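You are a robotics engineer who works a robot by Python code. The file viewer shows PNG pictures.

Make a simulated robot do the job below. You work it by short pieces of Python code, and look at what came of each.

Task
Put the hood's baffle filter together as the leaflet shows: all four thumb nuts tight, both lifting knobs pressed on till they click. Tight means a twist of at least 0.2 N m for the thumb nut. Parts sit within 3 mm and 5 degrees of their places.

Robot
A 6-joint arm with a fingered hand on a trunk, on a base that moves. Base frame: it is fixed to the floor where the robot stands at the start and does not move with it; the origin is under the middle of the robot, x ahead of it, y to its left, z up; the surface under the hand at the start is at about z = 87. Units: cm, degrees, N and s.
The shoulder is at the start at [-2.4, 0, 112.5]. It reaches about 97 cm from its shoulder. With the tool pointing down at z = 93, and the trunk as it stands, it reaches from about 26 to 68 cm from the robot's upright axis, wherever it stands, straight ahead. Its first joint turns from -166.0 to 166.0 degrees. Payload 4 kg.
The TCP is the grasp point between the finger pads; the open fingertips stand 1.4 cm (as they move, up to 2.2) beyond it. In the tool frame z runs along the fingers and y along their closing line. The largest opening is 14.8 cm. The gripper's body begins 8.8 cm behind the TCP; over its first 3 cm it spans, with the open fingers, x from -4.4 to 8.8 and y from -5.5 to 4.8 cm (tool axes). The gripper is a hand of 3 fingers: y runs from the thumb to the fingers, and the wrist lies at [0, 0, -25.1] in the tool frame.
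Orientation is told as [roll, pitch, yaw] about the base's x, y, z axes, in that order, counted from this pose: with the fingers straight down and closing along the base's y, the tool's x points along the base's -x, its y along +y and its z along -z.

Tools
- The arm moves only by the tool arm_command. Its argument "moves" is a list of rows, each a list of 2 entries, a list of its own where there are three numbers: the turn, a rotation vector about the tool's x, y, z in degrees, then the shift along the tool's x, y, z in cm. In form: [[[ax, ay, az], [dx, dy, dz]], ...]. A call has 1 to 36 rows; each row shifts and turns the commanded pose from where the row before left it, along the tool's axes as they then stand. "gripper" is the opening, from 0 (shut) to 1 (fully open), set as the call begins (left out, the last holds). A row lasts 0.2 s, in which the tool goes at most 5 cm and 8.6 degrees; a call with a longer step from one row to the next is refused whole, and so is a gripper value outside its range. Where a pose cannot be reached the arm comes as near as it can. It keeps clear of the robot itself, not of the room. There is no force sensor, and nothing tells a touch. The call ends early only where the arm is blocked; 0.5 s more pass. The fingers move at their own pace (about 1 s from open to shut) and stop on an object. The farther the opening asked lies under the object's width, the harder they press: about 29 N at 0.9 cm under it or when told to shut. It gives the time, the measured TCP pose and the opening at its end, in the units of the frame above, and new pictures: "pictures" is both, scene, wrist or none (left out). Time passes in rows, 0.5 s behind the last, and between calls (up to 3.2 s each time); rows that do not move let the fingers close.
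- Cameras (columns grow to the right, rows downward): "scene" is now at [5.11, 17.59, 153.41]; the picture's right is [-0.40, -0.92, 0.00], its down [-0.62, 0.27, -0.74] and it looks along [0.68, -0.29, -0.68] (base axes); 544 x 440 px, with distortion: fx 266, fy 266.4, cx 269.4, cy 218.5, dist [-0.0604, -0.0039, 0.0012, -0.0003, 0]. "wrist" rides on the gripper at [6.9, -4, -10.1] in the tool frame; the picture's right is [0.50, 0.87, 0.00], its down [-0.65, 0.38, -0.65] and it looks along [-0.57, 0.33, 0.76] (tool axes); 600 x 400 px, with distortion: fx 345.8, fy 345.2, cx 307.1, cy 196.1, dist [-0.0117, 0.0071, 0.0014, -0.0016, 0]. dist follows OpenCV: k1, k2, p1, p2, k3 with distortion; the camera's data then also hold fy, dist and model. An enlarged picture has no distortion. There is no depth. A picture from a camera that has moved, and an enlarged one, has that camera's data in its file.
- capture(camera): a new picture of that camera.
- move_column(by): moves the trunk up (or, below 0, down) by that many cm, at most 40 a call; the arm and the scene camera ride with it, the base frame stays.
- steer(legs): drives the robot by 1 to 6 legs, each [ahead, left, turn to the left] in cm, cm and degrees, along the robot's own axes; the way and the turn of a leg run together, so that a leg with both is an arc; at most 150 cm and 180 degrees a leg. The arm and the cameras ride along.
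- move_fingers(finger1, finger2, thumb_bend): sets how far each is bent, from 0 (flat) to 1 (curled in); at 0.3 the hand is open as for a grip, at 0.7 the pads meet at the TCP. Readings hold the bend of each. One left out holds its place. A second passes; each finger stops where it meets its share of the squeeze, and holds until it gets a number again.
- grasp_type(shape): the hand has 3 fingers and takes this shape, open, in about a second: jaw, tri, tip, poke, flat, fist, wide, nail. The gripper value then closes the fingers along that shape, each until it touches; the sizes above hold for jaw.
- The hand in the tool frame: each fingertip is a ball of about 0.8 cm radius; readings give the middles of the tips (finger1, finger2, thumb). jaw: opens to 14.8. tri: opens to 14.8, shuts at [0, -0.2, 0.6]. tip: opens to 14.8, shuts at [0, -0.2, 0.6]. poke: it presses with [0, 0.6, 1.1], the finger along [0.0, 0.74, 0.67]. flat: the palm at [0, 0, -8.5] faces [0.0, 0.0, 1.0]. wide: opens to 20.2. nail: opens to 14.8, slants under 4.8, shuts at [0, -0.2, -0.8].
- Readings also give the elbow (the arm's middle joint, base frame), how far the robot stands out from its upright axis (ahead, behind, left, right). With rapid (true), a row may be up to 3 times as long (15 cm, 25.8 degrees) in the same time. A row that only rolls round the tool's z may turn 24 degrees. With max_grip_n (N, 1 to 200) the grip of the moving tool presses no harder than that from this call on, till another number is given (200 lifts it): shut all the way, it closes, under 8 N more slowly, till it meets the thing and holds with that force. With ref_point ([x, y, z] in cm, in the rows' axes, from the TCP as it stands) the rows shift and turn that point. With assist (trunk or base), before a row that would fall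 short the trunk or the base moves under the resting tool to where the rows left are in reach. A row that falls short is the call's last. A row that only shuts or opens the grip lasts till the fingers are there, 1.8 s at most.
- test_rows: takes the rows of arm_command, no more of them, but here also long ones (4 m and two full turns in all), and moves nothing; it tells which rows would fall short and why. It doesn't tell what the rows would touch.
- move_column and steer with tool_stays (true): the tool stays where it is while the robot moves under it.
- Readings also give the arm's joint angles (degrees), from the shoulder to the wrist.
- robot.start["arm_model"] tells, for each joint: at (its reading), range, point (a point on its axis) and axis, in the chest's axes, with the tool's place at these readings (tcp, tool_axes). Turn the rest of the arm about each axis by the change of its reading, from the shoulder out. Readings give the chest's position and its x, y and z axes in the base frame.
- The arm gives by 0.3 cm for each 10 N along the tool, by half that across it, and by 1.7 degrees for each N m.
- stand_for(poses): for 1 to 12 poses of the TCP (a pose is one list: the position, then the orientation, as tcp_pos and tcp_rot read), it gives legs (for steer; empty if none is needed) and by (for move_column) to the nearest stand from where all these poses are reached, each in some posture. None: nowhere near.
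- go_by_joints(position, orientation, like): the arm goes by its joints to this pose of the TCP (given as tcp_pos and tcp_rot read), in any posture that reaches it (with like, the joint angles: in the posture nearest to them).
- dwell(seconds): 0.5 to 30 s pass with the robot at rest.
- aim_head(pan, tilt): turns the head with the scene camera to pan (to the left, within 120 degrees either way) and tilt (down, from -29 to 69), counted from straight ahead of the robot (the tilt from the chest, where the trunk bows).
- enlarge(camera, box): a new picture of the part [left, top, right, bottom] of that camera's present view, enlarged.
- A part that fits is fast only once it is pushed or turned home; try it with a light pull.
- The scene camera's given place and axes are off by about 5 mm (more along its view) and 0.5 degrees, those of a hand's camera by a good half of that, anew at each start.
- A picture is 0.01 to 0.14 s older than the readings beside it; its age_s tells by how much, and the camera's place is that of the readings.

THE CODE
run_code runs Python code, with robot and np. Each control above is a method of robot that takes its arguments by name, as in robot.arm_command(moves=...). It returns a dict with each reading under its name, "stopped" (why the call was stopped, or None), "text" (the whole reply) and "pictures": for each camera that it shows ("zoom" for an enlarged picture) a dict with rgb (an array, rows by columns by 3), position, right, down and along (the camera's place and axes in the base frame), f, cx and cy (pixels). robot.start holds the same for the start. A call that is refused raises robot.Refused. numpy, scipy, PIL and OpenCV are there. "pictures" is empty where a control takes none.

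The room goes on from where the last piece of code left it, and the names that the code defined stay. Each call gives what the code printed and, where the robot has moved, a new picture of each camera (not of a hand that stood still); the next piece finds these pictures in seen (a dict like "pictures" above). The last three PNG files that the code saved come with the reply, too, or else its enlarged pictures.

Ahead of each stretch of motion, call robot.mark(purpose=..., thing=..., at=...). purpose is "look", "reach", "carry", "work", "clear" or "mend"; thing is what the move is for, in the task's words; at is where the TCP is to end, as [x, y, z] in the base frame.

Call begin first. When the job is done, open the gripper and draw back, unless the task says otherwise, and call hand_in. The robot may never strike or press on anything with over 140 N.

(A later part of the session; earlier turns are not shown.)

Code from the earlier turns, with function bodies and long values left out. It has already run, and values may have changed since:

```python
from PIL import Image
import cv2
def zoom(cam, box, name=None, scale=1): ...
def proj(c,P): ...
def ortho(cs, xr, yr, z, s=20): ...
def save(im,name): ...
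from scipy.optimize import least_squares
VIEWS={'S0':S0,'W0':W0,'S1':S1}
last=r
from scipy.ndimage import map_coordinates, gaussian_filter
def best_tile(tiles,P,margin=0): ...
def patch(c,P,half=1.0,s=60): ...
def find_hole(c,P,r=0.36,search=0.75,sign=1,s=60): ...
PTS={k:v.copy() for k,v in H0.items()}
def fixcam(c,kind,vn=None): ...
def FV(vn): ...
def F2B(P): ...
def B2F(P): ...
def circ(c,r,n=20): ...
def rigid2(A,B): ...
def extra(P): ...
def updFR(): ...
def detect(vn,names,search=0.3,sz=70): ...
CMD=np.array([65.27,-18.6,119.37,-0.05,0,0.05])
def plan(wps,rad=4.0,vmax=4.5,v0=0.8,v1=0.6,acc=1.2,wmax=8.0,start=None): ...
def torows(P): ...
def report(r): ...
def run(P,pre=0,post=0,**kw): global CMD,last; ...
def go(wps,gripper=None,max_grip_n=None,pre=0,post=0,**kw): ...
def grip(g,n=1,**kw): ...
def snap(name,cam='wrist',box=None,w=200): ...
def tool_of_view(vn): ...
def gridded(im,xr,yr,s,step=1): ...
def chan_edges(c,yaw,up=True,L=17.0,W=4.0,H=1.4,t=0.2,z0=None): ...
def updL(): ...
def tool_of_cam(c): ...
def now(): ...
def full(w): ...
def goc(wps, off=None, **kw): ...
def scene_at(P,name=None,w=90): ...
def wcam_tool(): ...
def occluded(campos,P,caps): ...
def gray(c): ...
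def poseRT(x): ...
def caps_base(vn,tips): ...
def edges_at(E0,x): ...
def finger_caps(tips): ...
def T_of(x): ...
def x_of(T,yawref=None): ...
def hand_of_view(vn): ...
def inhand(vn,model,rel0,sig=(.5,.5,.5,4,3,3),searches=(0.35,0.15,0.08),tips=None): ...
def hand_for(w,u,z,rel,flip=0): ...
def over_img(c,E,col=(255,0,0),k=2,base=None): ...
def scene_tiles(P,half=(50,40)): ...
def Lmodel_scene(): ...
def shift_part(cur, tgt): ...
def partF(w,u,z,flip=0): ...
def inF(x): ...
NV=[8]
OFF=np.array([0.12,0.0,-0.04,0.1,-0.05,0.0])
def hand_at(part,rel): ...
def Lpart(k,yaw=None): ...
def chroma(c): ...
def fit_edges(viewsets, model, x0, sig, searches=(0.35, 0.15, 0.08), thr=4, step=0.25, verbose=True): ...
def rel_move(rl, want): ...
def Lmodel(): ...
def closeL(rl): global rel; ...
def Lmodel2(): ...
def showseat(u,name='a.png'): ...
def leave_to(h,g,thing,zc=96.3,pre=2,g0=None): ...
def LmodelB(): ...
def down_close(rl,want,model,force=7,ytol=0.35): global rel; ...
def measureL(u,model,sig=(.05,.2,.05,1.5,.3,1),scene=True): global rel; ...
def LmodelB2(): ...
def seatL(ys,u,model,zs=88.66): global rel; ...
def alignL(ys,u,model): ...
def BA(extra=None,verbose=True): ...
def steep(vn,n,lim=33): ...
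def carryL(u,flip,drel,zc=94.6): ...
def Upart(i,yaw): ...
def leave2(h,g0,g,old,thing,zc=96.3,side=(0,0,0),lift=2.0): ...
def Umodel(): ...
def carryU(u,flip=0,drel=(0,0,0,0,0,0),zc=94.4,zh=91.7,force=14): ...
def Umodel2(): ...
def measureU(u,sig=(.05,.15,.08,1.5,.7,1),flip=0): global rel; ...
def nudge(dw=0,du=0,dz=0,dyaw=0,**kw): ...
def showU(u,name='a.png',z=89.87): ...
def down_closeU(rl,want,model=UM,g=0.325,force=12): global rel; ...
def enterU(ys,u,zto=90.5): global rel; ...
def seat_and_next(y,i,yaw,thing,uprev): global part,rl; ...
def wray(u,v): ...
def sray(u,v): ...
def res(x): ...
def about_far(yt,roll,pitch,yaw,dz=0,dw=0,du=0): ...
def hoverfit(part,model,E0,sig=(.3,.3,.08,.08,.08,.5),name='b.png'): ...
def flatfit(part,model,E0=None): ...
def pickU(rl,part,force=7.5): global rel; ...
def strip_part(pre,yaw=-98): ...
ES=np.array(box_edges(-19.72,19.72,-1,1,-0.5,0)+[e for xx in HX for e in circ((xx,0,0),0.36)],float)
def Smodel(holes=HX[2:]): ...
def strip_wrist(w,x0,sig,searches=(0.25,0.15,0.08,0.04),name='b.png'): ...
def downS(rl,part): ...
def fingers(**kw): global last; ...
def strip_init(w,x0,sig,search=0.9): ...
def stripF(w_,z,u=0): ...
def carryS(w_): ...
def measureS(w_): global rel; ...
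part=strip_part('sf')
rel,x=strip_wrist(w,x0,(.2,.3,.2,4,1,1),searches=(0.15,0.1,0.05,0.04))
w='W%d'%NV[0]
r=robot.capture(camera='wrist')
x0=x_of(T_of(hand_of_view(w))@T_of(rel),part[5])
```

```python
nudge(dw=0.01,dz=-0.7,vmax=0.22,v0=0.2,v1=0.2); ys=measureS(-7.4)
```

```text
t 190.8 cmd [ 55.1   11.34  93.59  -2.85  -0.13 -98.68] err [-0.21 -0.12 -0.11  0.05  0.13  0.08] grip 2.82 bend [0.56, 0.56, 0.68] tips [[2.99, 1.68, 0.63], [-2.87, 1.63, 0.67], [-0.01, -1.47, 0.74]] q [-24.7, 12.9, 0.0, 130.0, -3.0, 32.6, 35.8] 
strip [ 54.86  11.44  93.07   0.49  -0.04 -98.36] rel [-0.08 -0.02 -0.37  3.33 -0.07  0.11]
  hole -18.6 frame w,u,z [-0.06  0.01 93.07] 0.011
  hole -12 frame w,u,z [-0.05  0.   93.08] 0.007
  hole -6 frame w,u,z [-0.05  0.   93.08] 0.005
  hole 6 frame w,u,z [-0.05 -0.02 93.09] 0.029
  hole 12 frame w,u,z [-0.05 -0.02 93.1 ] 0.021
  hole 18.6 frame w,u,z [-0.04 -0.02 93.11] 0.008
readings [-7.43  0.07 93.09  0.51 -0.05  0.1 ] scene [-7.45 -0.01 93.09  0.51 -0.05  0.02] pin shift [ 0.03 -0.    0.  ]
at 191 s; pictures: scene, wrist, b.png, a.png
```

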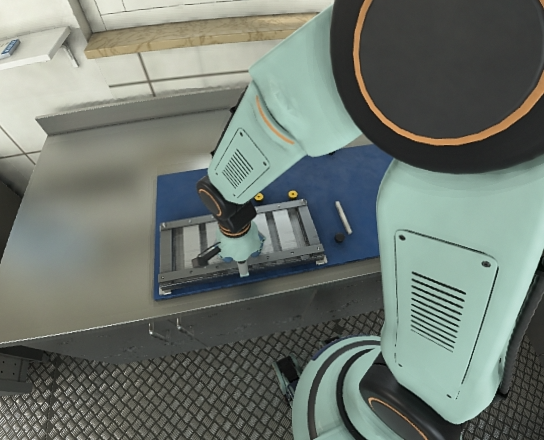

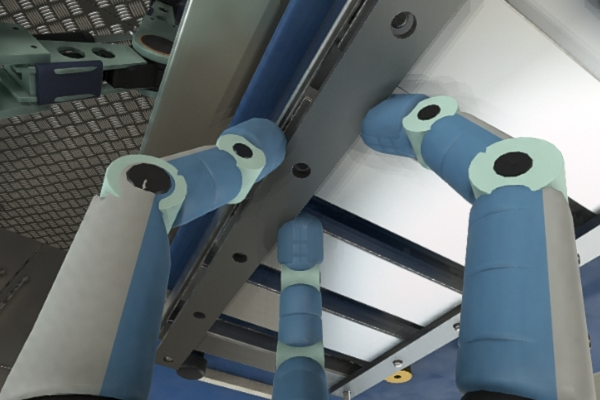

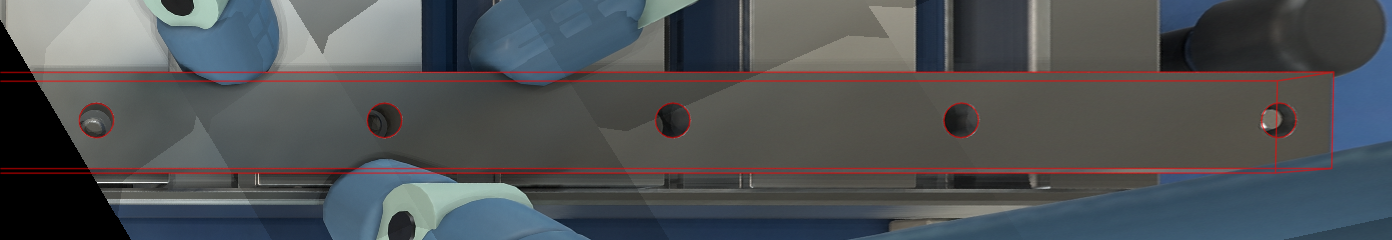

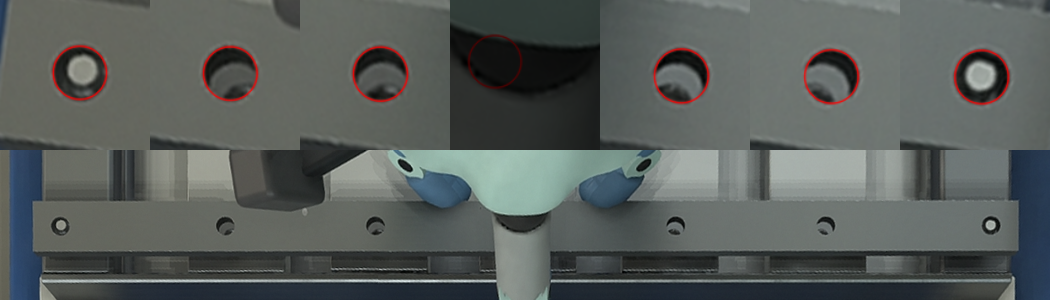

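```python
nudge(dz=-0.6,vmax=0.25,v0=0.25,v1=0.2); ys=measureS(-7.4)
print(list(VIEWS.keys()))
import os; print([f for f in os.listdir('.') if f.endswith('.png')])
```

```text
t 191.7 cmd [ 55.1   11.34  92.99  -2.85  -0.13 -98.68] err [-0.12 -0.17  0.02  0.05  0.13  0.08] grip 2.82 bend [0.56, 0.56, 0.68] tips [[2.99, 1.68, 0.63], [-2.87, 1.63, 0.67], [-0.01, -1.47, 0.74]] q [-24.6, 13.7, 0.0, 130.1, -3.1, 31.7, 35.8] 
strip [ 54.79  11.43  92.5    0.93  -0.01 -98.36] rel [-0.08 -0.02 -0.36  3.85 -0.02  0.11]
  hole -12 frame w,u,z [-0.04  0.02 92.57] 0.006
  hole -6 frame w,u,z [-0.03  0.02 92.57] 0.011
  hole 6 frame w,u,z [-0.03  0.   92.57] 0.023
  hole 12 frame w,u,z [-0.02  0.   92.57] 0.02
readings [-7.42  0.05 92.57  0.99 -0.02  0.1 ] scene [-7.43  0.01 92.57  0.99 -0.02  0.03] pin shift [ 0.03 -0.01  0.  ]
['S0', 'W0', 'S1', 'S2', 'W2', 'W3', 'W4', 'W5', 'W6', 'W7', 'W8', 'S8', 'W9', 'S9', 'W10', 'S10', 'W11', 'W12', 'W13', 'W14', 'W15', 'W16', 'W17', 'S17', 'W18', 'S18', 'W19', 'S19', 'W20', 'W21', 'W22', 'W23', 'W24', 'S24', 'W25', 'S25', 'W26', 'S26', 'W27', 'W28', 'W29', 'W30', 'W31', 'W32', 'S32', 'W33', 'W34', 'W35', 'W36', 'W37', 'S37', 'W38', 'S38', 'W39', 'W40', 'W41', 'W42', 'W43', 'S43', 'W44', 'S44', 'W45', 'W46', 'W47', 'W48', 'W49', 'S49', 'W50', 'S50', 'W51', 'S51', 'W52', 'S52', 'W53', 'S53', 'W54', 'W55', 'W56', 'W57', 'W58', 'S58', 'W59', 'W60', 'W61', 'W62', 'W63', 'S63', 'W64', 'S64', 'W65', 'S65', 'W66', 'W67', 'W68', 'W69', 'S69', 'W70', 'W71', 'W72', 'W73', 'W74', 'W75', 'S75', 'W76', 'S76', 'W77', 'W78', 'W79', 'W80', 'W81', 'W82', 'S82', 'W83', 'S83', 'W84', 'S84', 'W85', 'S85', 'W86', 'S86', 'W87', 'W88', 'W89', 'W90', 'S90', 'W91', 'S91', 'W92', 'S92', 'W93', 'S93']
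['leaf.png', 'a.png', 'c.png', 'b.png']
at 192 s; pictures: scene, wrist, b.png, a.png
```

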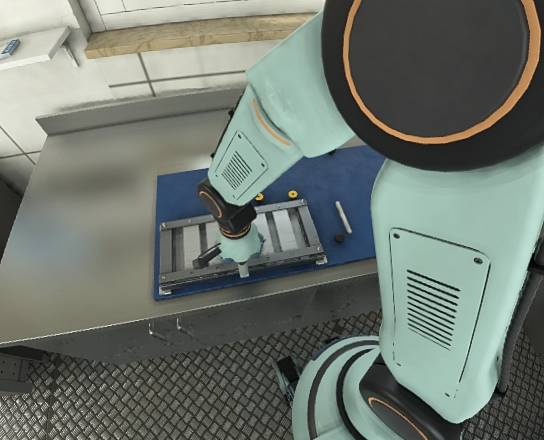

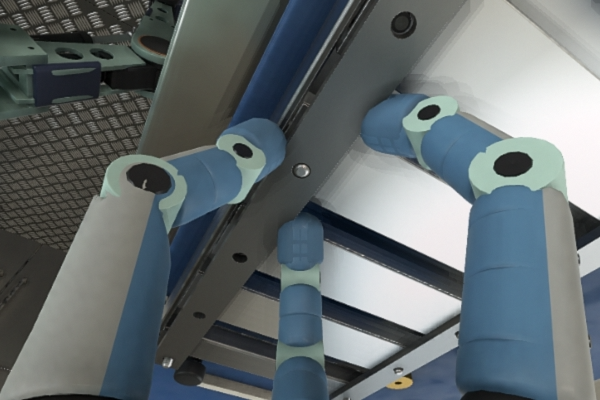

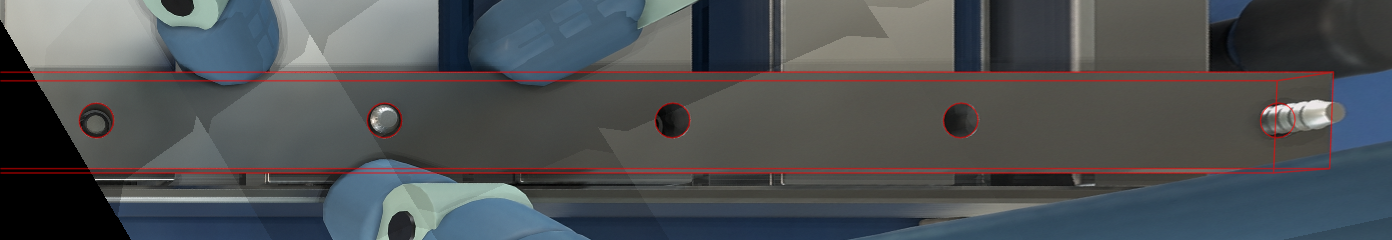

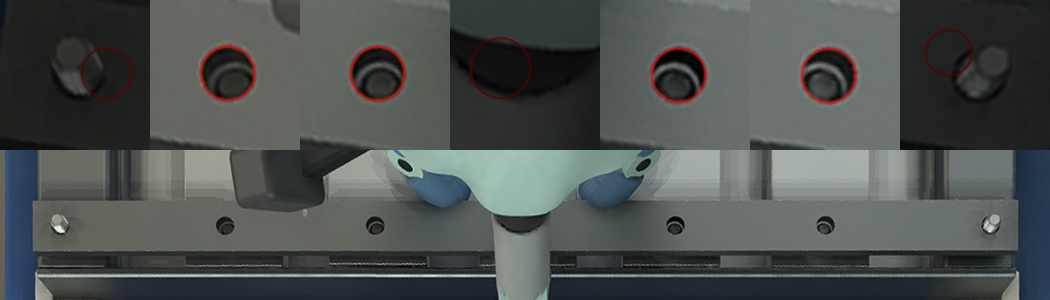

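```python
robot.mark(purpose='clear',thing='second clamping strip',at=list(CMD[:3]+[0,0,2.0]))
fingers(finger1=0.51,finger2=0.51,thumb_bend=0.62)
a=zoom('wrist',[300,350,375,400]); b=zoom('wrist',[130,335,205,385])
save(np.hstack([a['rgb'],b['rgb']]),'a.png')
import shutil; shutil.copy('leaf.png','c.png'); im=Image.open('leaf.png'); im.save('c.png'); print(os.getcwd(), im.size)
```

```text
t 192.8 cmd [ 55.1   11.34  92.99  -2.85  -0.13 -98.68] err [-0.13 -0.17  0.06  0.05  0.13  0.08] grip 4.36 bend [0.51, 0.51, 0.62] tips [[3.73, 2.15, 0.5], [-3.82, 2.2, 0.57], [-0.04, -2.34, 0.61]] q [-24.6, 13.6, 0.0, 130.1, -3.1, 31.8, 35.8] 
/workdir/runs/start0 (544, 442)
at 193 s; pictures: scene, wrist, a.png, c.png
```

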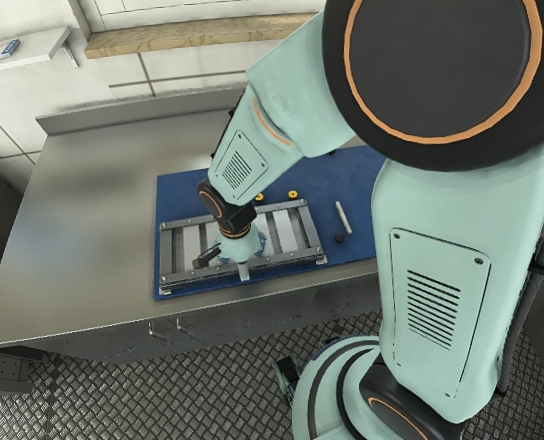

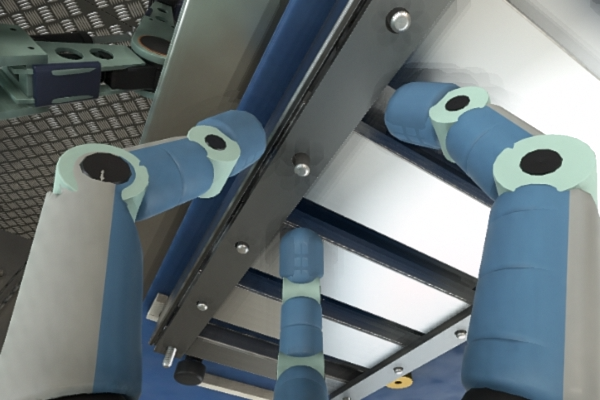

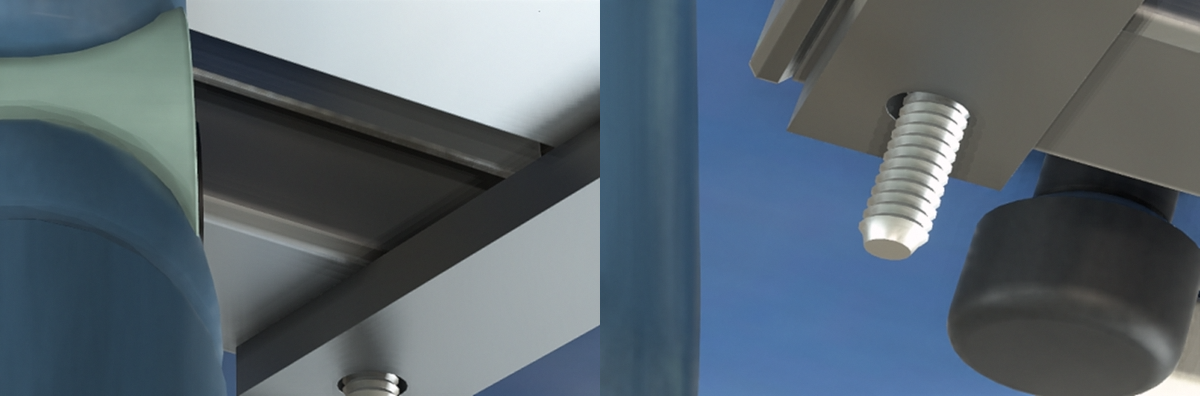

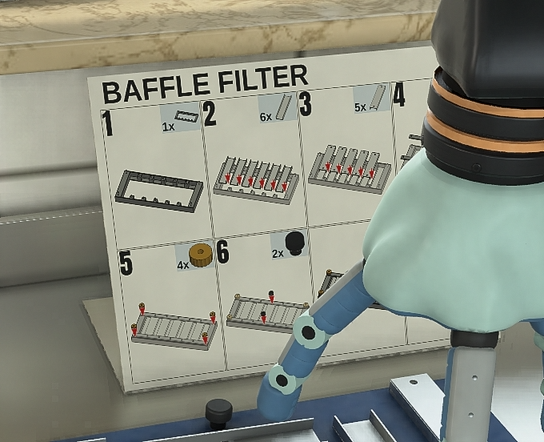

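```python
def SV(P,half=(45,36)):
    NV[0]+=1; s='S%d'%NV[0]; VIEWS[s]=scene_tiles(np.array(P,float),half); return FV(s)
vis=[]
for n in ('N1','N2'):
    T=SV(PTS[n]); c=best_tile(T,PTS[n]); Q,R,s_,e,v=find_hole(c,PTS[n],r=0.33,search=0.5); print(n,Q.round(2),(Q-PTS[n]).round(2),R,s_,e,B2F(Q).round(2)); vis.append(patch(c,PTS[n],2.5,80))
save(np.hstack(vis),'a.png')
h=np.r_[PTS['N1'][:2],91.9,0,0,81.5]
a=CMD.copy(); a[2]+=1.5
up=CMD.copy(); up[2]=96.8; up[5]+=10; up[3:5]=0; hi=h.copy(); hi[2]=96.3; hi[5]-=8
P=plan([a,up,hi,h],rad=[0.5,2,2.5],v0=0.4,v1=0.4,wmax=8.4); print(len(P)); print(P.round(1))
print(robot.test_rows(moves=torows(P))['text'])
```

```text
N1 [74.38  0.76 89.77] [-0.01 -0.01  0.  ] 0.3292469576367724 107.20034556684551 0.007398788689139383 [13.44 -7.53 89.77]
N2 [71.87 -8.92 89.77] [ 0.02 -0.    0.  ] 0.3278334185390625 128.65397306048078 0.00461648779530014 [ 12.39 -17.47  89.77]
26
[[ 55.1  11.3  93.   -2.8  -0.1 -98.7]
 [ 55.1  11.3  94.   -2.8  -0.1 -98.7]
 [ 55.1  11.3  95.3  -1.9  -0.1 -95.3]
 [ 55.2  11.3  96.5  -0.4  -0.  -89.2]
 [ 56.   10.8  96.8   0.    0.  -81.1]
 [ 57.   10.3  96.8   0.    0.  -72.7]
 [ 58.    9.8  96.7   0.    0.  -64.3]
 [ 59.    9.2  96.7   0.    0.  -56. ]
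 [ 60.    8.7  96.7   0.    0.  -47.6]
 [ 61.    8.1  96.6   0.    0.  -39.2]
 [ 62.    7.6  96.6   0.    0.  -30.9]
 [ 63.    7.   96.6   0.    0.  -22.5]
 [ 64.    6.5  96.6   0.    0.  -14.1]
 [ 65.    5.9  96.5   0.    0.   -5.8]
 [ 66.    5.4  96.5   0.    0.    2.6]
 [ 67.    4.8  96.5   0.    0.   11. ]
 [ 67.9   4.3  96.5   0.    0.   19.3]
 [ 68.9   3.8  96.4   0.    0.   27.7]
 [ 69.9   3.2  96.4   0.    0.   36.1]
 [ 70.9   2.7  96.4   0.    0.   44.5]
 [ 71.9   2.1  96.4   0.    0.   52.8]
 [ 72.9   1.6  96.3   0.    0.   61.2]
 [ 73.9   1.   96.3   0.    0.   69.4]
 [ 74.3   0.8  94.9   0.    0.   75.7]
 [ 74.4   0.8  92.9   0.    0.   79.7]
 [ 74.4   0.8  91.9   0.    0.   81.5]]
every row is in reach
fingertips at the last pose, as now bent (base frame): [[71.6, -2.8, 91.2], [72.6, 4.8, 91.2], [76.6, 0.3, 91.2]]
at 193 s; pictures: scene, wrist, a.png
```

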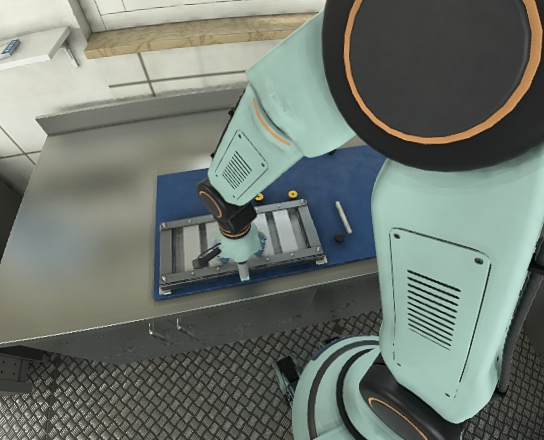

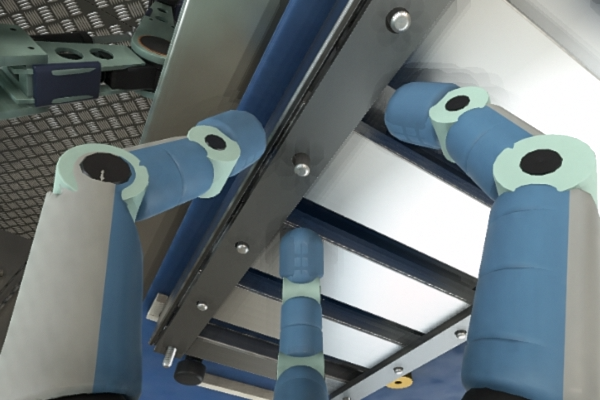

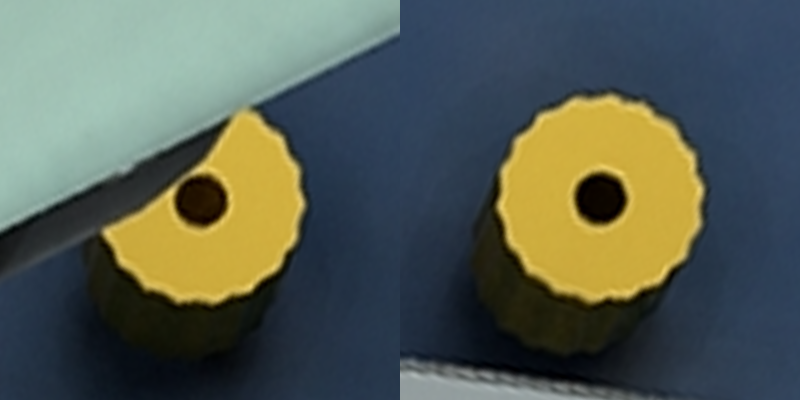

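```python
go([CMD+[0,0,1.5,0,0,0]],v0=0.4,vmax=1.0,v1=1.0)
h=np.r_[PTS['N1'][:2],91.9,0,0,81.5]+OFF
robot.mark(purpose='reach',thing='first thumb nut',at=[74.38,0.76,89.9])
up=CMD.copy(); up[2]=96.8; up[5]+=10; up[3:5]=0; hi=h.copy(); hi[2]=96.3; hi[5]-=8
go([up,hi,h],rad=[2,2.5],v0=1.0,v1=0.4,wmax=8.4,gripper=0.27)
NV[0]+=1; w='W%d'%NV[0]; snap(w,w=150); T=FV(w)
print(hand_of_view(w).round(2))
c=best_tile(T,PTS['N1']); save(c['rgb'],'a.png'); save(ortho(T,(PTS['N1'][0]-3,PTS['N1'][0]+3),(PTS['N1'][1]-3,PTS['N1'][1]+3),89.77,100),'b.png')
```

```text
t 193.7 cmd [ 55.1   11.34  94.49  -2.85  -0.13 -98.68] err [-0.07 -0.06 -0.15  0.05  0.13 -0.02] grip 4.27 bend [0.51, 0.51, 0.63] tips [[3.73, 2.15, 0.5], [-3.82, 2.2, 0.57], [0.01, -2.31, 0.55]] q [-24.8, 11.7, 0.0, 129.5, -2.9, 34.3, 35.8] 
t 199.1 cmd [74.51  0.77 91.86  0.1  -0.05 81.5 ] err [-0.19 -0.19 -0.24 -0.1   0.05  0.2 ] grip 3.88 bend [0.59, 0.59, 0.6] tips [[2.5, 1.49, 0.55], [-2.38, 1.45, 0.57], [-0.04, -2.78, 0.58]] q [-5.1, 30.4, 0.0, 99.5, -1.1, 42.5, -165.7] 
[74.44  0.82 91.75 -0.08  0.19 81.61]
at 199 s; pictures: scene, wrist, a.png, b.png
```

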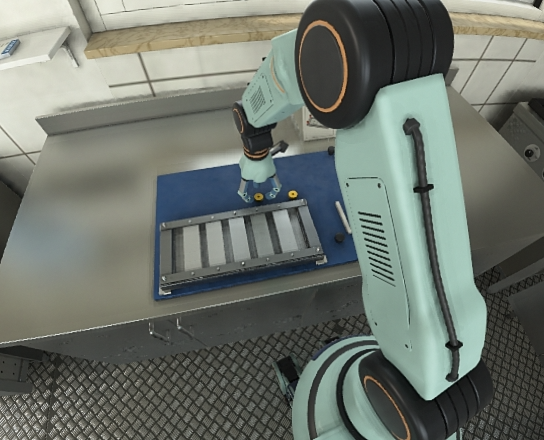

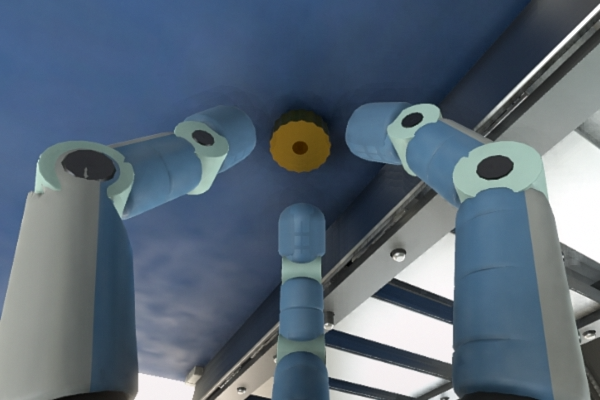

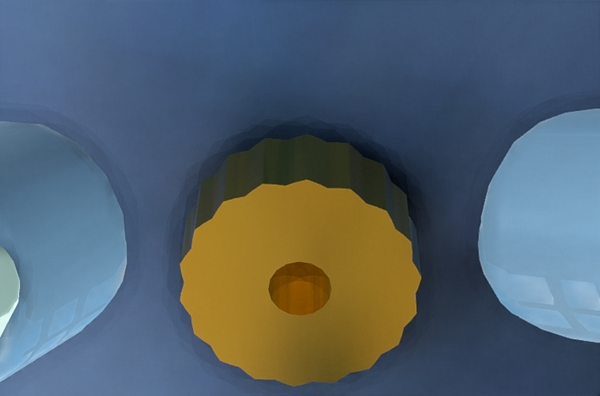

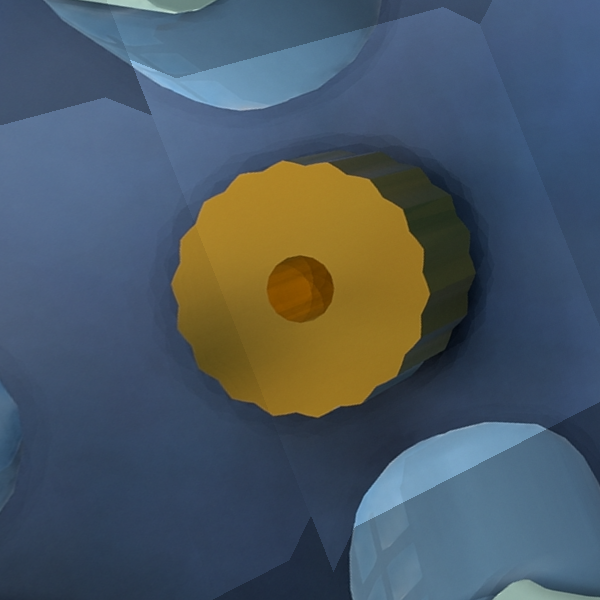

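```python
def wz(P,wd=100):
    c=robot.capture(camera='wrist')['pictures']['wrist']; p=proj(fixcam(c,'W'),np.asarray(P,float))[0]
    NV[0]+=1; w='W%d'%NV[0]; VIEWS[w]=[zoom('wrist',[round(p[0]-wd/2),round(p[1]-wd/3),round(p[0]-wd/2)+wd,round(p[1]-wd/3)+round(wd*2/3)])]; return w
def yel(c):
    a=c['rgb'].astype(float); return gaussian_filter(a[...,0]-a[...,2],0.7)
def star(a,ro=1.30,ri=1.22):
    t=np.abs((np.degrees(a)+10)%20-10); b=np.radians(t); A=np.array([ro,0]);B=ri*np.array([np.cos(np.radians(10)),np.sin(np.radians(10))]); n=np.array([B[1]-A[1],A[0]-B[0]])
    return (A@n)/(np.cos(b)*n[0]+np.sin(b)*n[1])
w=wz(PTS['N1']); c=FV(w)[0]; P=PTS['N1'].copy()
Q,R,s_,e,v=find_hole(c,P,r=0.33,search=0.3); print(Q,R,s_,e)
Y=yel(c); ang=np.radians(np.arange(0,360,1.)); rad=np.arange(1.0,1.5,0.004); out=[]
for a in ang:
    uv=proj(c,Q+rad[:,None]*[np.cos(a),np.sin(a),0]); p=map_coordinates(Y,[uv[:,1],uv[:,0]],order=1); d=-np.gradient(p); ww=np.clip(d-0.5*d.max(),0,None); out.append((ww*rad).sum()/ww.sum())
out=np.array(out)
f=least_squares(lambda p:star(ang-p[0],p[1],p[2])+p[3]*np.cos(ang)+p[4]*np.sin(ang)+p[5]*np.cos(2*ang)+p[6]*np.sin(2*ang)-out,[np.angle((out*np.exp(18j*ang)).sum())/18,1.3,1.22,0,0,0,0],loss='soft_l1',f_scale=0.005); print(f.x.round(4),f.fun.std())
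save(c['rgb'],'a.png')
```

```text
[74.499  0.769 89.768] 0.3334775927437425 26.048148735998446 0.0019599847938667884
[ 0.137  1.3    1.236 -0.001 -0.001 -0.     0.001] 0.0018101348483733598
at 199 s; pictures: a.png
```

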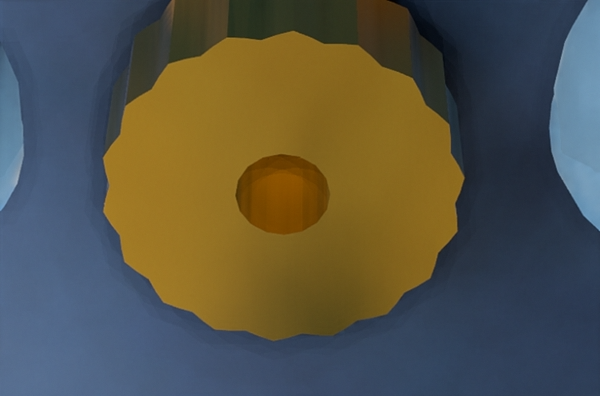

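```python
def nut_fit(c,x0,searches=(0.3,0.12,0.05,0.03),sig=(1,1,.5,5,5),show='b.png'):
    x=np.array(x0,float); x0=x.copy(); Y=yel(c); cp=c['position']; ang=np.radians(np.arange(0,360,1.5)); sig=np.array(sig,float)
    for k,se in enumerate(searches):
        R,t=poseRT(x); D=[];G=[]
        for a in ang:
            r0=1.268 if k<2 else star(a,1.3,1.236); rad=r0+np.linspace(-se,se,81); Pp=t+(rad[:,None]*[np.cos(a),np.sin(a),0])@R.T; uv=proj(c,Pp)
            H,W=Y.shape
            if uv.min()<1 or uv[:,0].max()>W-2 or uv[:,1].max()>H-2: continue
            p=map_coordinates(Y,[uv[:,1],uv[:,0]],order=1); d=-np.gradient(p); j=d.argmax()
            if p[:j+1].max()-p[j:].min()<18 or j<2 or j>78: continue
            lo=j;hi=j
            while lo>0 and d[lo-1]>0.5*d[j]: lo-=1
            while hi<80 and d[hi+1]>0.5*d[j]: hi+=1
            q=np.average(Pp[lo:hi+1],axis=0,weights=d[lo:hi+1]-0.5*d[j]); D.append(q-cp)
        D=np.array(D)
        def loc(x):
            R,t=poseRT(x); o=(cp-t)@R; d=D@R; q=o+d*(-o[2]/d[:,2])[:,None]; return np.hypot(q[:,0],q[:,1]),np.arctan2(q[:,1],q[:,0])
        if k==1:
            r,a=loc(x); x[5]+=np.degrees(np.angle((np.clip(r-1.268,-.04,.04)*np.exp(18j*a)).sum()))/18
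        sc=[0.04,0.015,0.005,0.004][min(k,3)]
        def res(x):
            r,a=loc(x); e=(r-(1.268 if k==0 else star(a,1.3,1.236)))/sc
            return np.r_[np.sign(e)*np.sqrt(np.log1p(e*e))*0.5,(x[:5]-x0[:5])/sig,(x[5]-x0[5])/1e3]
        x=least_squares(res,x).x
    r,a=loc(x); e=r-star(a,1.3,1.236); q=(np.abs(e)<0.012).sum()
    if show:
        aa=np.radians(np.arange(0,361,10)); pts=np.c_[star(aa,1.3,1.236)*np.cos(aa),star(aa,1.3,1.236)*np.sin(aa),0*aa]
        E=list(zip(pts[:-1],pts[1:]))+list(zip(pts[:-1]-[0,0,1.4],pts[1:]-[0,0,1.4]))+circ([0,0,0],0.333)
        save(over_img(c,edges_at(E,x),k=1),show)
    return x,q
def nutW(x0=None,rl0=None,wd=130,**kw):
    hn=now()
    if x0 is None: x0=x_of(T_of(hn)@T_of(rl0))
    w=wz(np.asarray(x0[:3])-[0,0,0.3],wd); c=FV(w)[0]; x,q=nut_fit(c,x0,**kw); hv=hand_of_view(w)
    rl=x_of(np.linalg.inv(T_of(hv))@T_of(x)); print('nut',x.round(2),'rel',rl.round(2),'inliers',q,'/240'); return rl,x
rl,x=nutW(np.r_[PTS['N1'],0,0,81.5])
```

```text
nut [74.5   0.76 89.78 -0.12  0.09 87.85] rel [-0.04 -0.07 -1.97 -0.07 -0.11  6.24] inliers 240 /240
at 199 s; pictures: b.png
```

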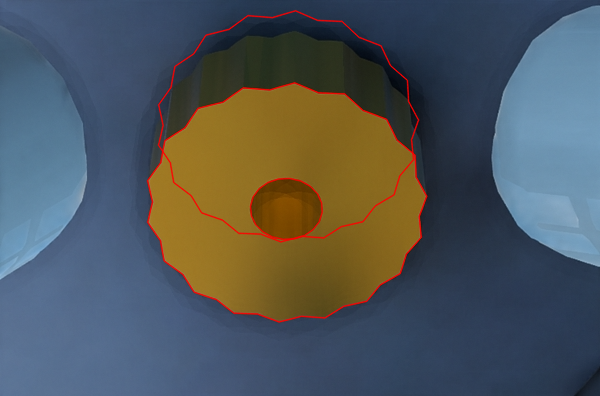

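```python
vis=[]
for vn in [k for k in VIEWS if k[0]=='W']:
    try: T=FV(vn)
    except Exception: continue
    for n in ('N1','N2','N3','N4'):
        c=best_tile(T,PTS[n]-[0,0,0.6],70)
        if c is None: continue
        d=PTS[n]-c['position']; el=np.degrees(np.arctan2(-d[2],np.hypot(*d[:2])))
        vis.append((el,vn,n,np.linalg.norm(d),c))
vis.sort(key=lambda t:t[0]); print([(round(v[0]),v[1],v[2],round(v[3])) for v in vis[:20]])
ims=[]
for el,vn,n,d,c in vis[:8]:
    u,v=proj(c,PTS[n]-[0,0,0.6])[0]; M=np.float32([[1.6,0,150-1.6*u],[0,1.6,150-1.6*v]]); ims.append(np.clip(cv2.warpAffine(c['rgb'],M,(300,300),flags=cv2.INTER_CUBIC)*1.5,0,255).astype(np.uint8))
save(np.vstack([np.hstack(ims[:4]),np.hstack(ims[4:8])]),'a.png')
```

```text
[(20, 'W61', 'N3', 32), (20, 'W62', 'N3', 32), (21, 'W34', 'N3', 35), (21, 'W40', 'N4', 34), (21, 'W6', 'N1', 29), (21, 'W5', 'N1', 30), (21, 'W30', 'N2', 29), (21, 'W31', 'N2', 29), (22, 'W60', 'N3', 32), (22, 'W93', 'N2', 36), (22, 'W79', 'N3', 29), (22, 'W80', 'N3', 29), (22, 'W66', 'N3', 32), (23, 'W92', 'N2', 37), (23, 'W4', 'N1', 27), (24, 'W87', 'N3', 27), (24, 'W91', 'N2', 37), (24, 'W28', 'N2', 29), (24, 'W29', 'N2', 29), (24, 'W90', 'N2', 37)]
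at 199 s; pictures: a.png
```

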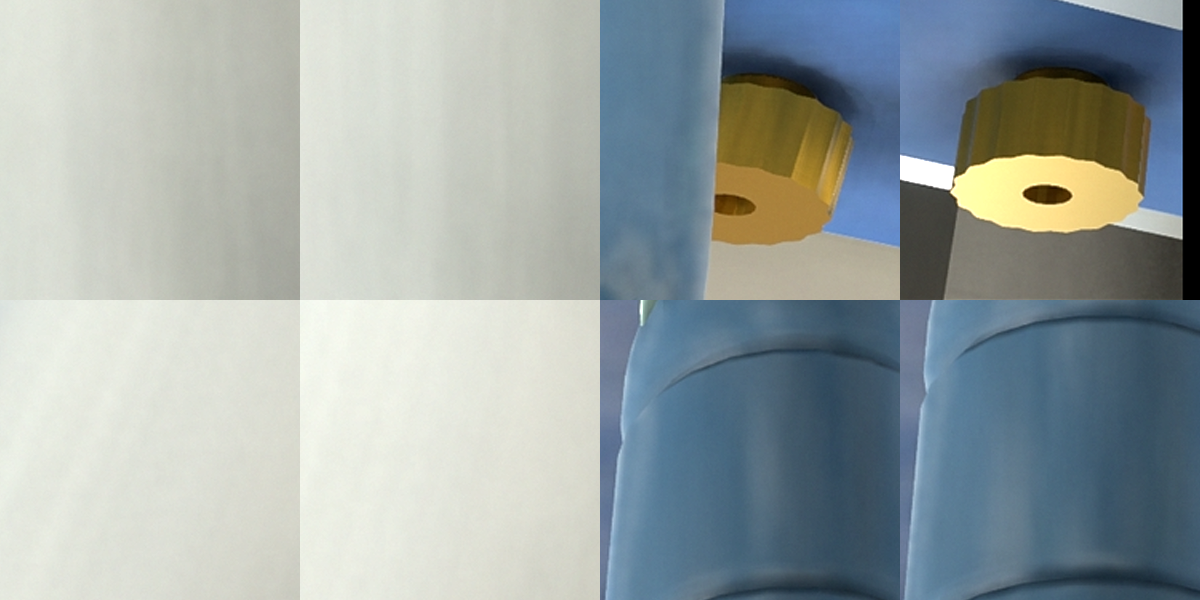

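```python
def downN(rl,ztop=89.77,depth=0.15):
    h=rel_move(np.r_[rl[:3],0,0,0],np.array([0,0,-depth,0,0,0])); h[2]=ztop+depth; h[3:]=CMD[3:]; print(h-CMD); assert np.abs(h-CMD)[:2].max()<0.7
    m=h.copy(); m[2]=CMD[2]-0.5
    go([m,h],vmax=0.6,v0=0.4,v1=0.25,rad=0.2)
downN(rl)
rl,x=nutW(rl0=[0,0,-0.15,0,0,0])
```

```text
[ 0.055 -0.052 -1.94   0.     0.     0.   ]
t 200.2 cmd [74.56  0.71 89.92  0.1  -0.05 81.5 ] err [-0.09 -0.16 -0.16  0.    0.05  0.  ] grip 3.88 bend [0.59, 0.59, 0.6] tips [[2.5, 1.49, 0.55], [-2.38, 1.45, 0.57], [-0.04, -2.78, 0.58]] q [-4.9, 32.4, 0.0, 99.7, -0.9, 40.4, -165.8] 
nut [74.32  0.84 89.78  0.16 -0.07 67.82] rel [  0.07  -0.08  -0.02  -0.06  -0.13 -13.67] inliers 240 /240
at 200 s; pictures: scene, wrist, b.png
```

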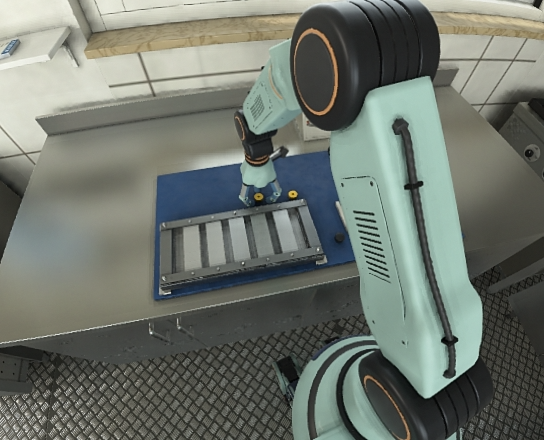

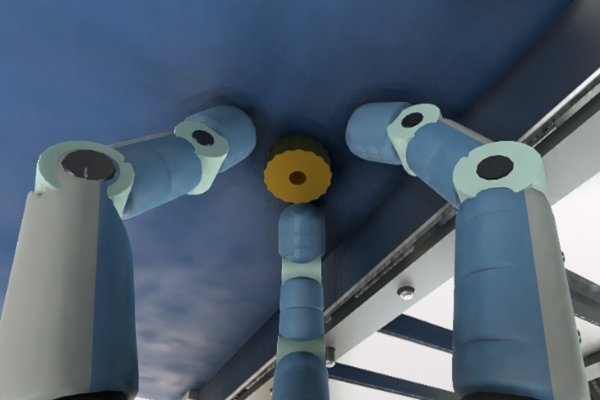

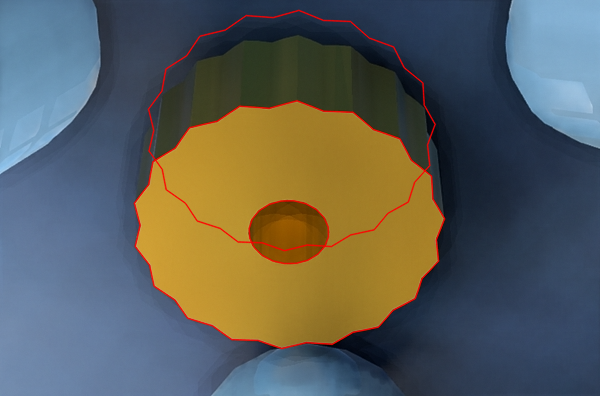

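```python
run(np.array([CMD]),pre=1,gripper=0.0,max_grip_n=12)
STUD={'FL':F2B([7.4,18.6,93.2]),'FR':F2B([7.4,-18.6,93.2]),'NL':F2B([-7.4,18.6,93.2]),'NR':F2B([-7.4,-18.6,93.2])}
robot.mark(purpose='carry',thing='first thumb nut',at=list(STUD['FL']+[0,0,1.4]))
go([CMD+[0,0,1.5,0,0,0]],v0=0.4,vmax=1.0,v1=1.0)
rel,x=nutW(rl0=[0,0,-0.05,0,0,0])
```

```text
t 201.8 cmd [74.56  0.71 89.92  0.1  -0.05 81.5 ] err [-0.08 -0.15 -0.14 -0.1   0.05  0.  ] grip 2.06 bend [0.66, 0.64, 0.64] tips [[1.38, 0.87, 0.63], [-1.62, 1.11, 0.61], [0.03, -1.83, 0.59]] q [-4.9, 32.4, 0.0, 99.7, -1.0, 40.4, -165.8] 
t 202.7 cmd [74.56  0.71 91.42  0.1  -0.05 81.5 ] err [-0.15 -0.1  -0.19 -0.1   0.05  0.  ] grip 2.06 bend [0.65, 0.64, 0.64] tips [[1.53, 0.9, 0.55], [-1.62, 1.11, 0.61], [0.03, -1.83, 0.59]] q [-5.0, 30.9, 0.0, 99.4, -0.9, 42.2, -165.7] 
nut [ 74.27   0.7   91.26   0.52   0.28 104.54] rel [-0.02 -0.06  0.01  0.42  0.28 22.96] inliers 168 /240
at 203 s; pictures: scene, wrist, b.png
```

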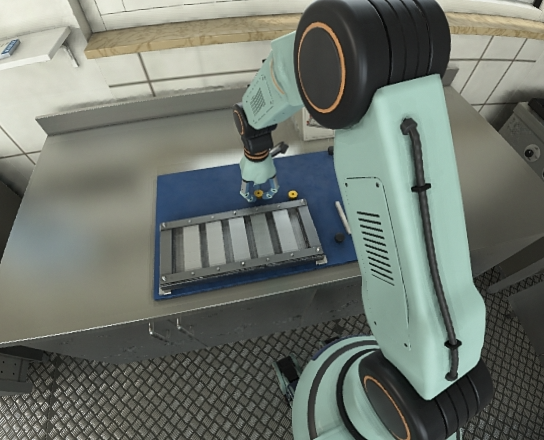

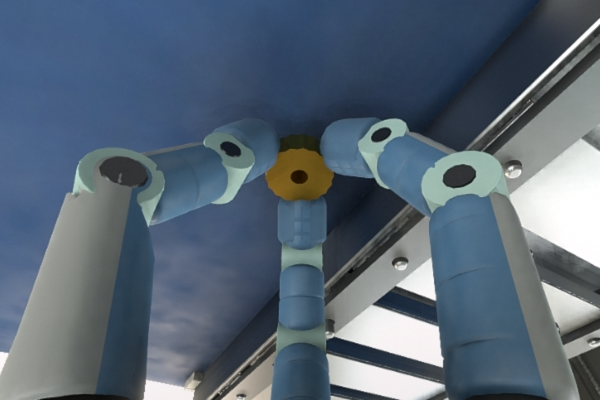

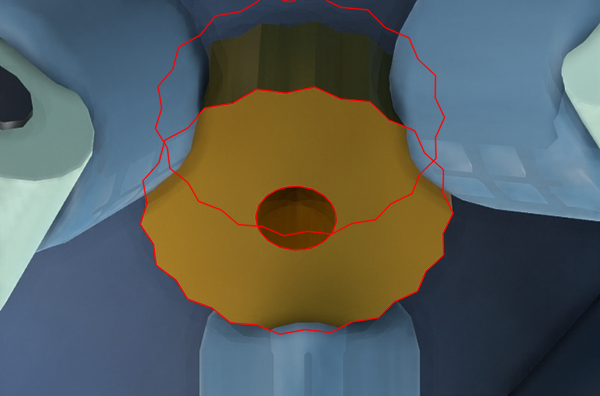

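```python
def nut_hand(P,ztop,yaw,rl=None):
    rl=rel if rl is None else rl
    return hand_at(np.r_[P[:2],ztop,0,0,yaw],np.r_[rl[:5],0])
h=nut_hand(STUD['FL'],96.3,108)+OFF
up=CMD.copy(); up[2]=97.0; up[5]+=2; hi=h.copy(); hi[2]=97.0; hi[:2]+=0.12*(CMD[:2]-h[:2]); hi[5]-=3
go([up,hi,h],rad=[2.5,1.5],v0=1.0,v1=0.35,vmax=4.0,acc=0.9)
rel,x=nutW(rl0=rel)
w=wz(STUD['FL']-[0,0,0.3],150); c=FV(w)[0]
E=circ(STUD['FL'],0.19)+circ(STUD['FL']-[0,0,1.43],0.3)+list(edges_at(ES,stripF(7.49,91.77)))
save(over_img(c,E,k=2),'a.png')
T=SV(STUD['FL']+[0,0,1]); save(over_img(T[0],circ(STUD['FL'],0.19)+circ(x[:3],0.33)+circ(x[:3],1.27),k=2),'c.png')
```

```text
t 205.4 cmd [ 72.33  27.49  96.25  -0.32  -0.33 108.  ] err [-0.15 -0.05 -0.23  0.32 -0.27  0.2 ] grip 2.09 bend [0.65, 0.64, 0.64] tips [[1.53, 0.79, 0.66], [-1.63, 0.96, 0.57], [0.03, -1.83, 0.59]] q [-32.9, 36.0, 0.0, 82.1, -4.4, 55.4, -163.0] 
nut [ 72.02  27.6   96.19   0.21  -0.88 151.66] rel [-0.02 -0.1  -0.01  0.73 -0.65 43.54] inliers 165 /240
at 205 s; pictures: scene, wrist, b.png, a.png, c.png
```

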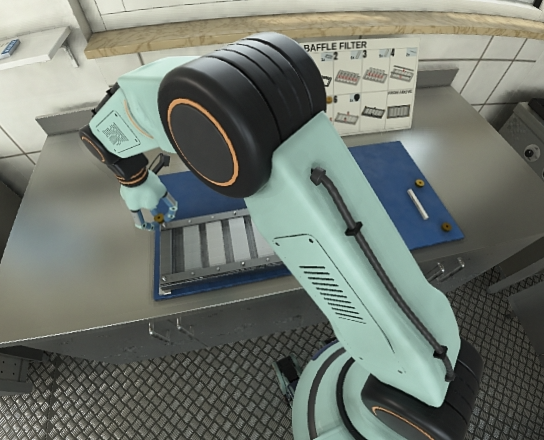

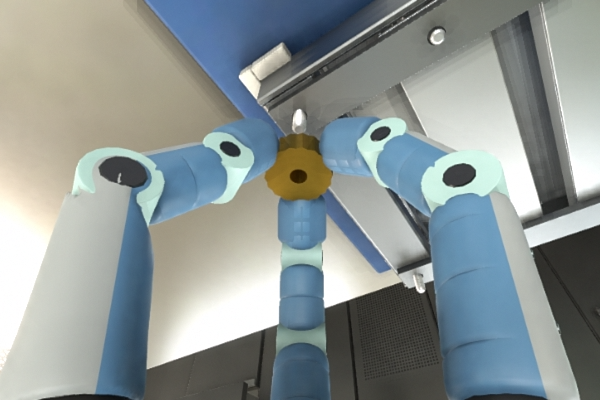

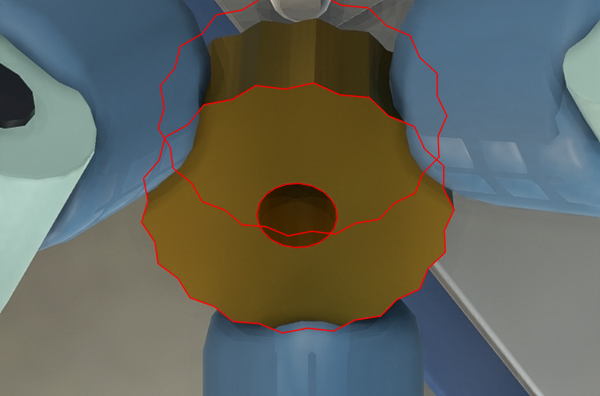

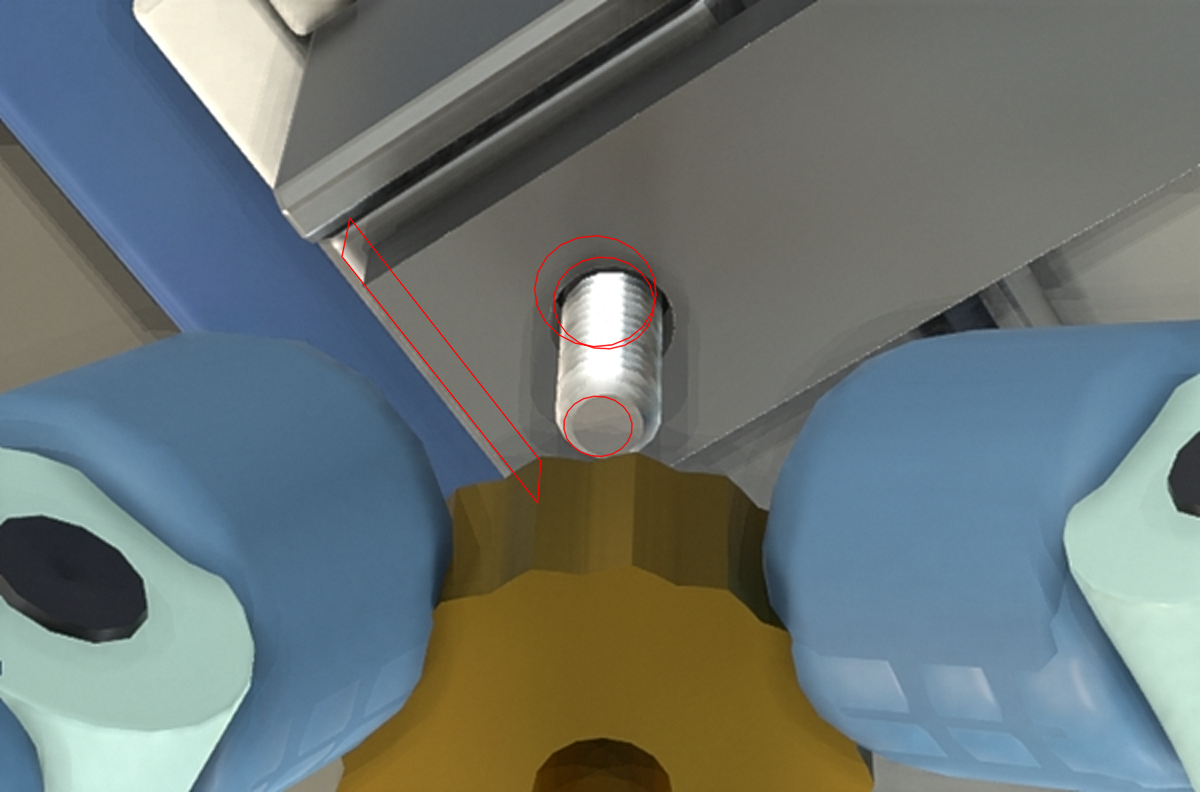

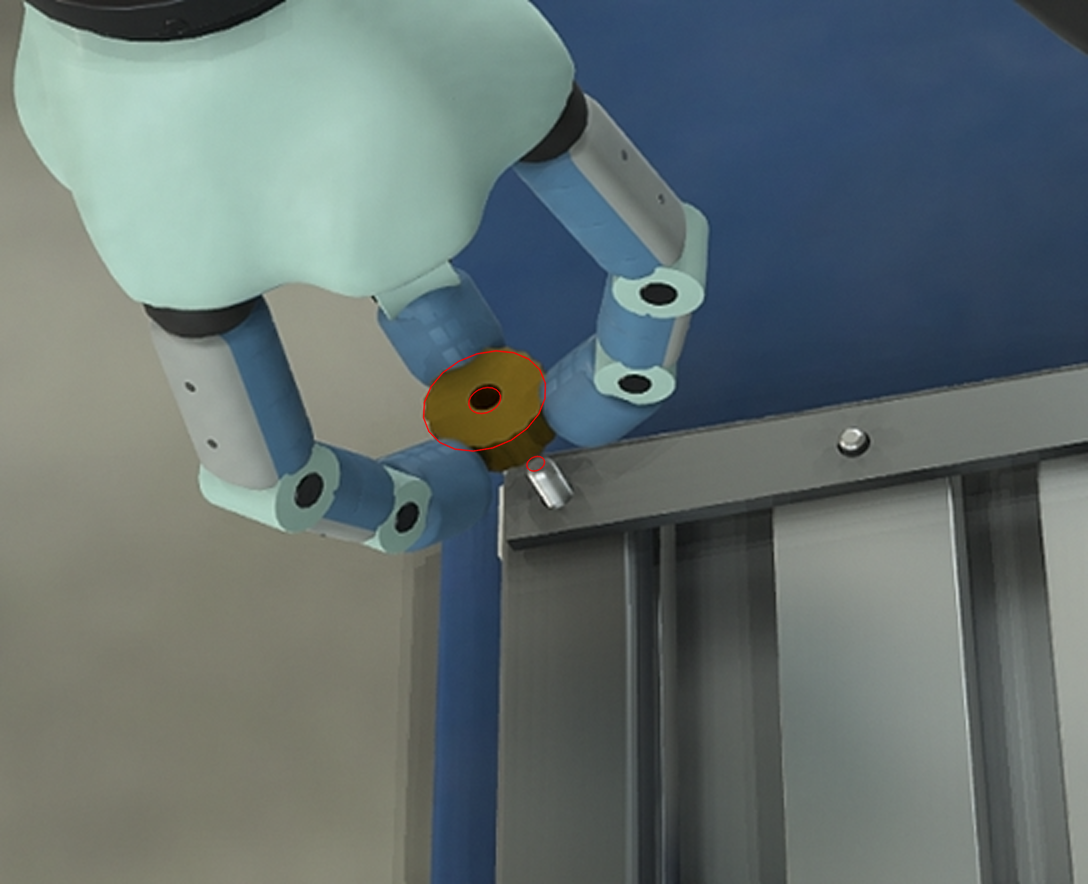

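```python
print({k:v.round(2) for k,v in STUD.items()})
vis=[]
for vn in ('S87','S88','S86'):
    if vn not in VIEWS: continue
    T=FV(vn)
    for n,P0 in STUD.items():
        P=P0.copy(); P[2]=93.07; c=best_tile(T,P)
        if c is None: continue
        im=patch(c,P,1.2,100); im=cv2.circle(im,(120,120),19,(255,0,0),1); vis.append(im)
print([k for k in VIEWS if k[0]=='S'][-12:])
```

```text
{'FL': array([72.28, 27.49, 93.2 ]), 'FR': array([66.76, -9.3 , 93.2 ]), 'NL': array([57.64, 29.69, 93.2 ]), 'NR': array([52.12, -7.1 , 93.2 ])}
['S82', 'S83', 'S84', 'S85', 'S86', 'S90', 'S91', 'S92', 'S93', 'S94', 'S95', 'S103']
at 205 s; pictures: none, as the robot has not moved
```

```python
T=FV('S86'); vis=[]
for n,P0 in STUD.items():
    P=P0.copy(); P[2]=93.07; c=best_tile(T,P); im=patch(c,P,1.0,150); im=cv2.circle(im,(150,150),28,(255,0,0),1); vis.append(im)
save(np.hstack(vis),'a.png')
c=FV(w)[0]; save(np.hstack([patch(c,STUD['FL']-[0,0,0.13],1.0,250),patch(c,STUD['FL']-[0,0,1.43],1.0,250)]),'b.png'); print(c['position'])
```

```text
[ 77.727  22.013 106.488]
at 205 s; pictures: a.png, b.png
```

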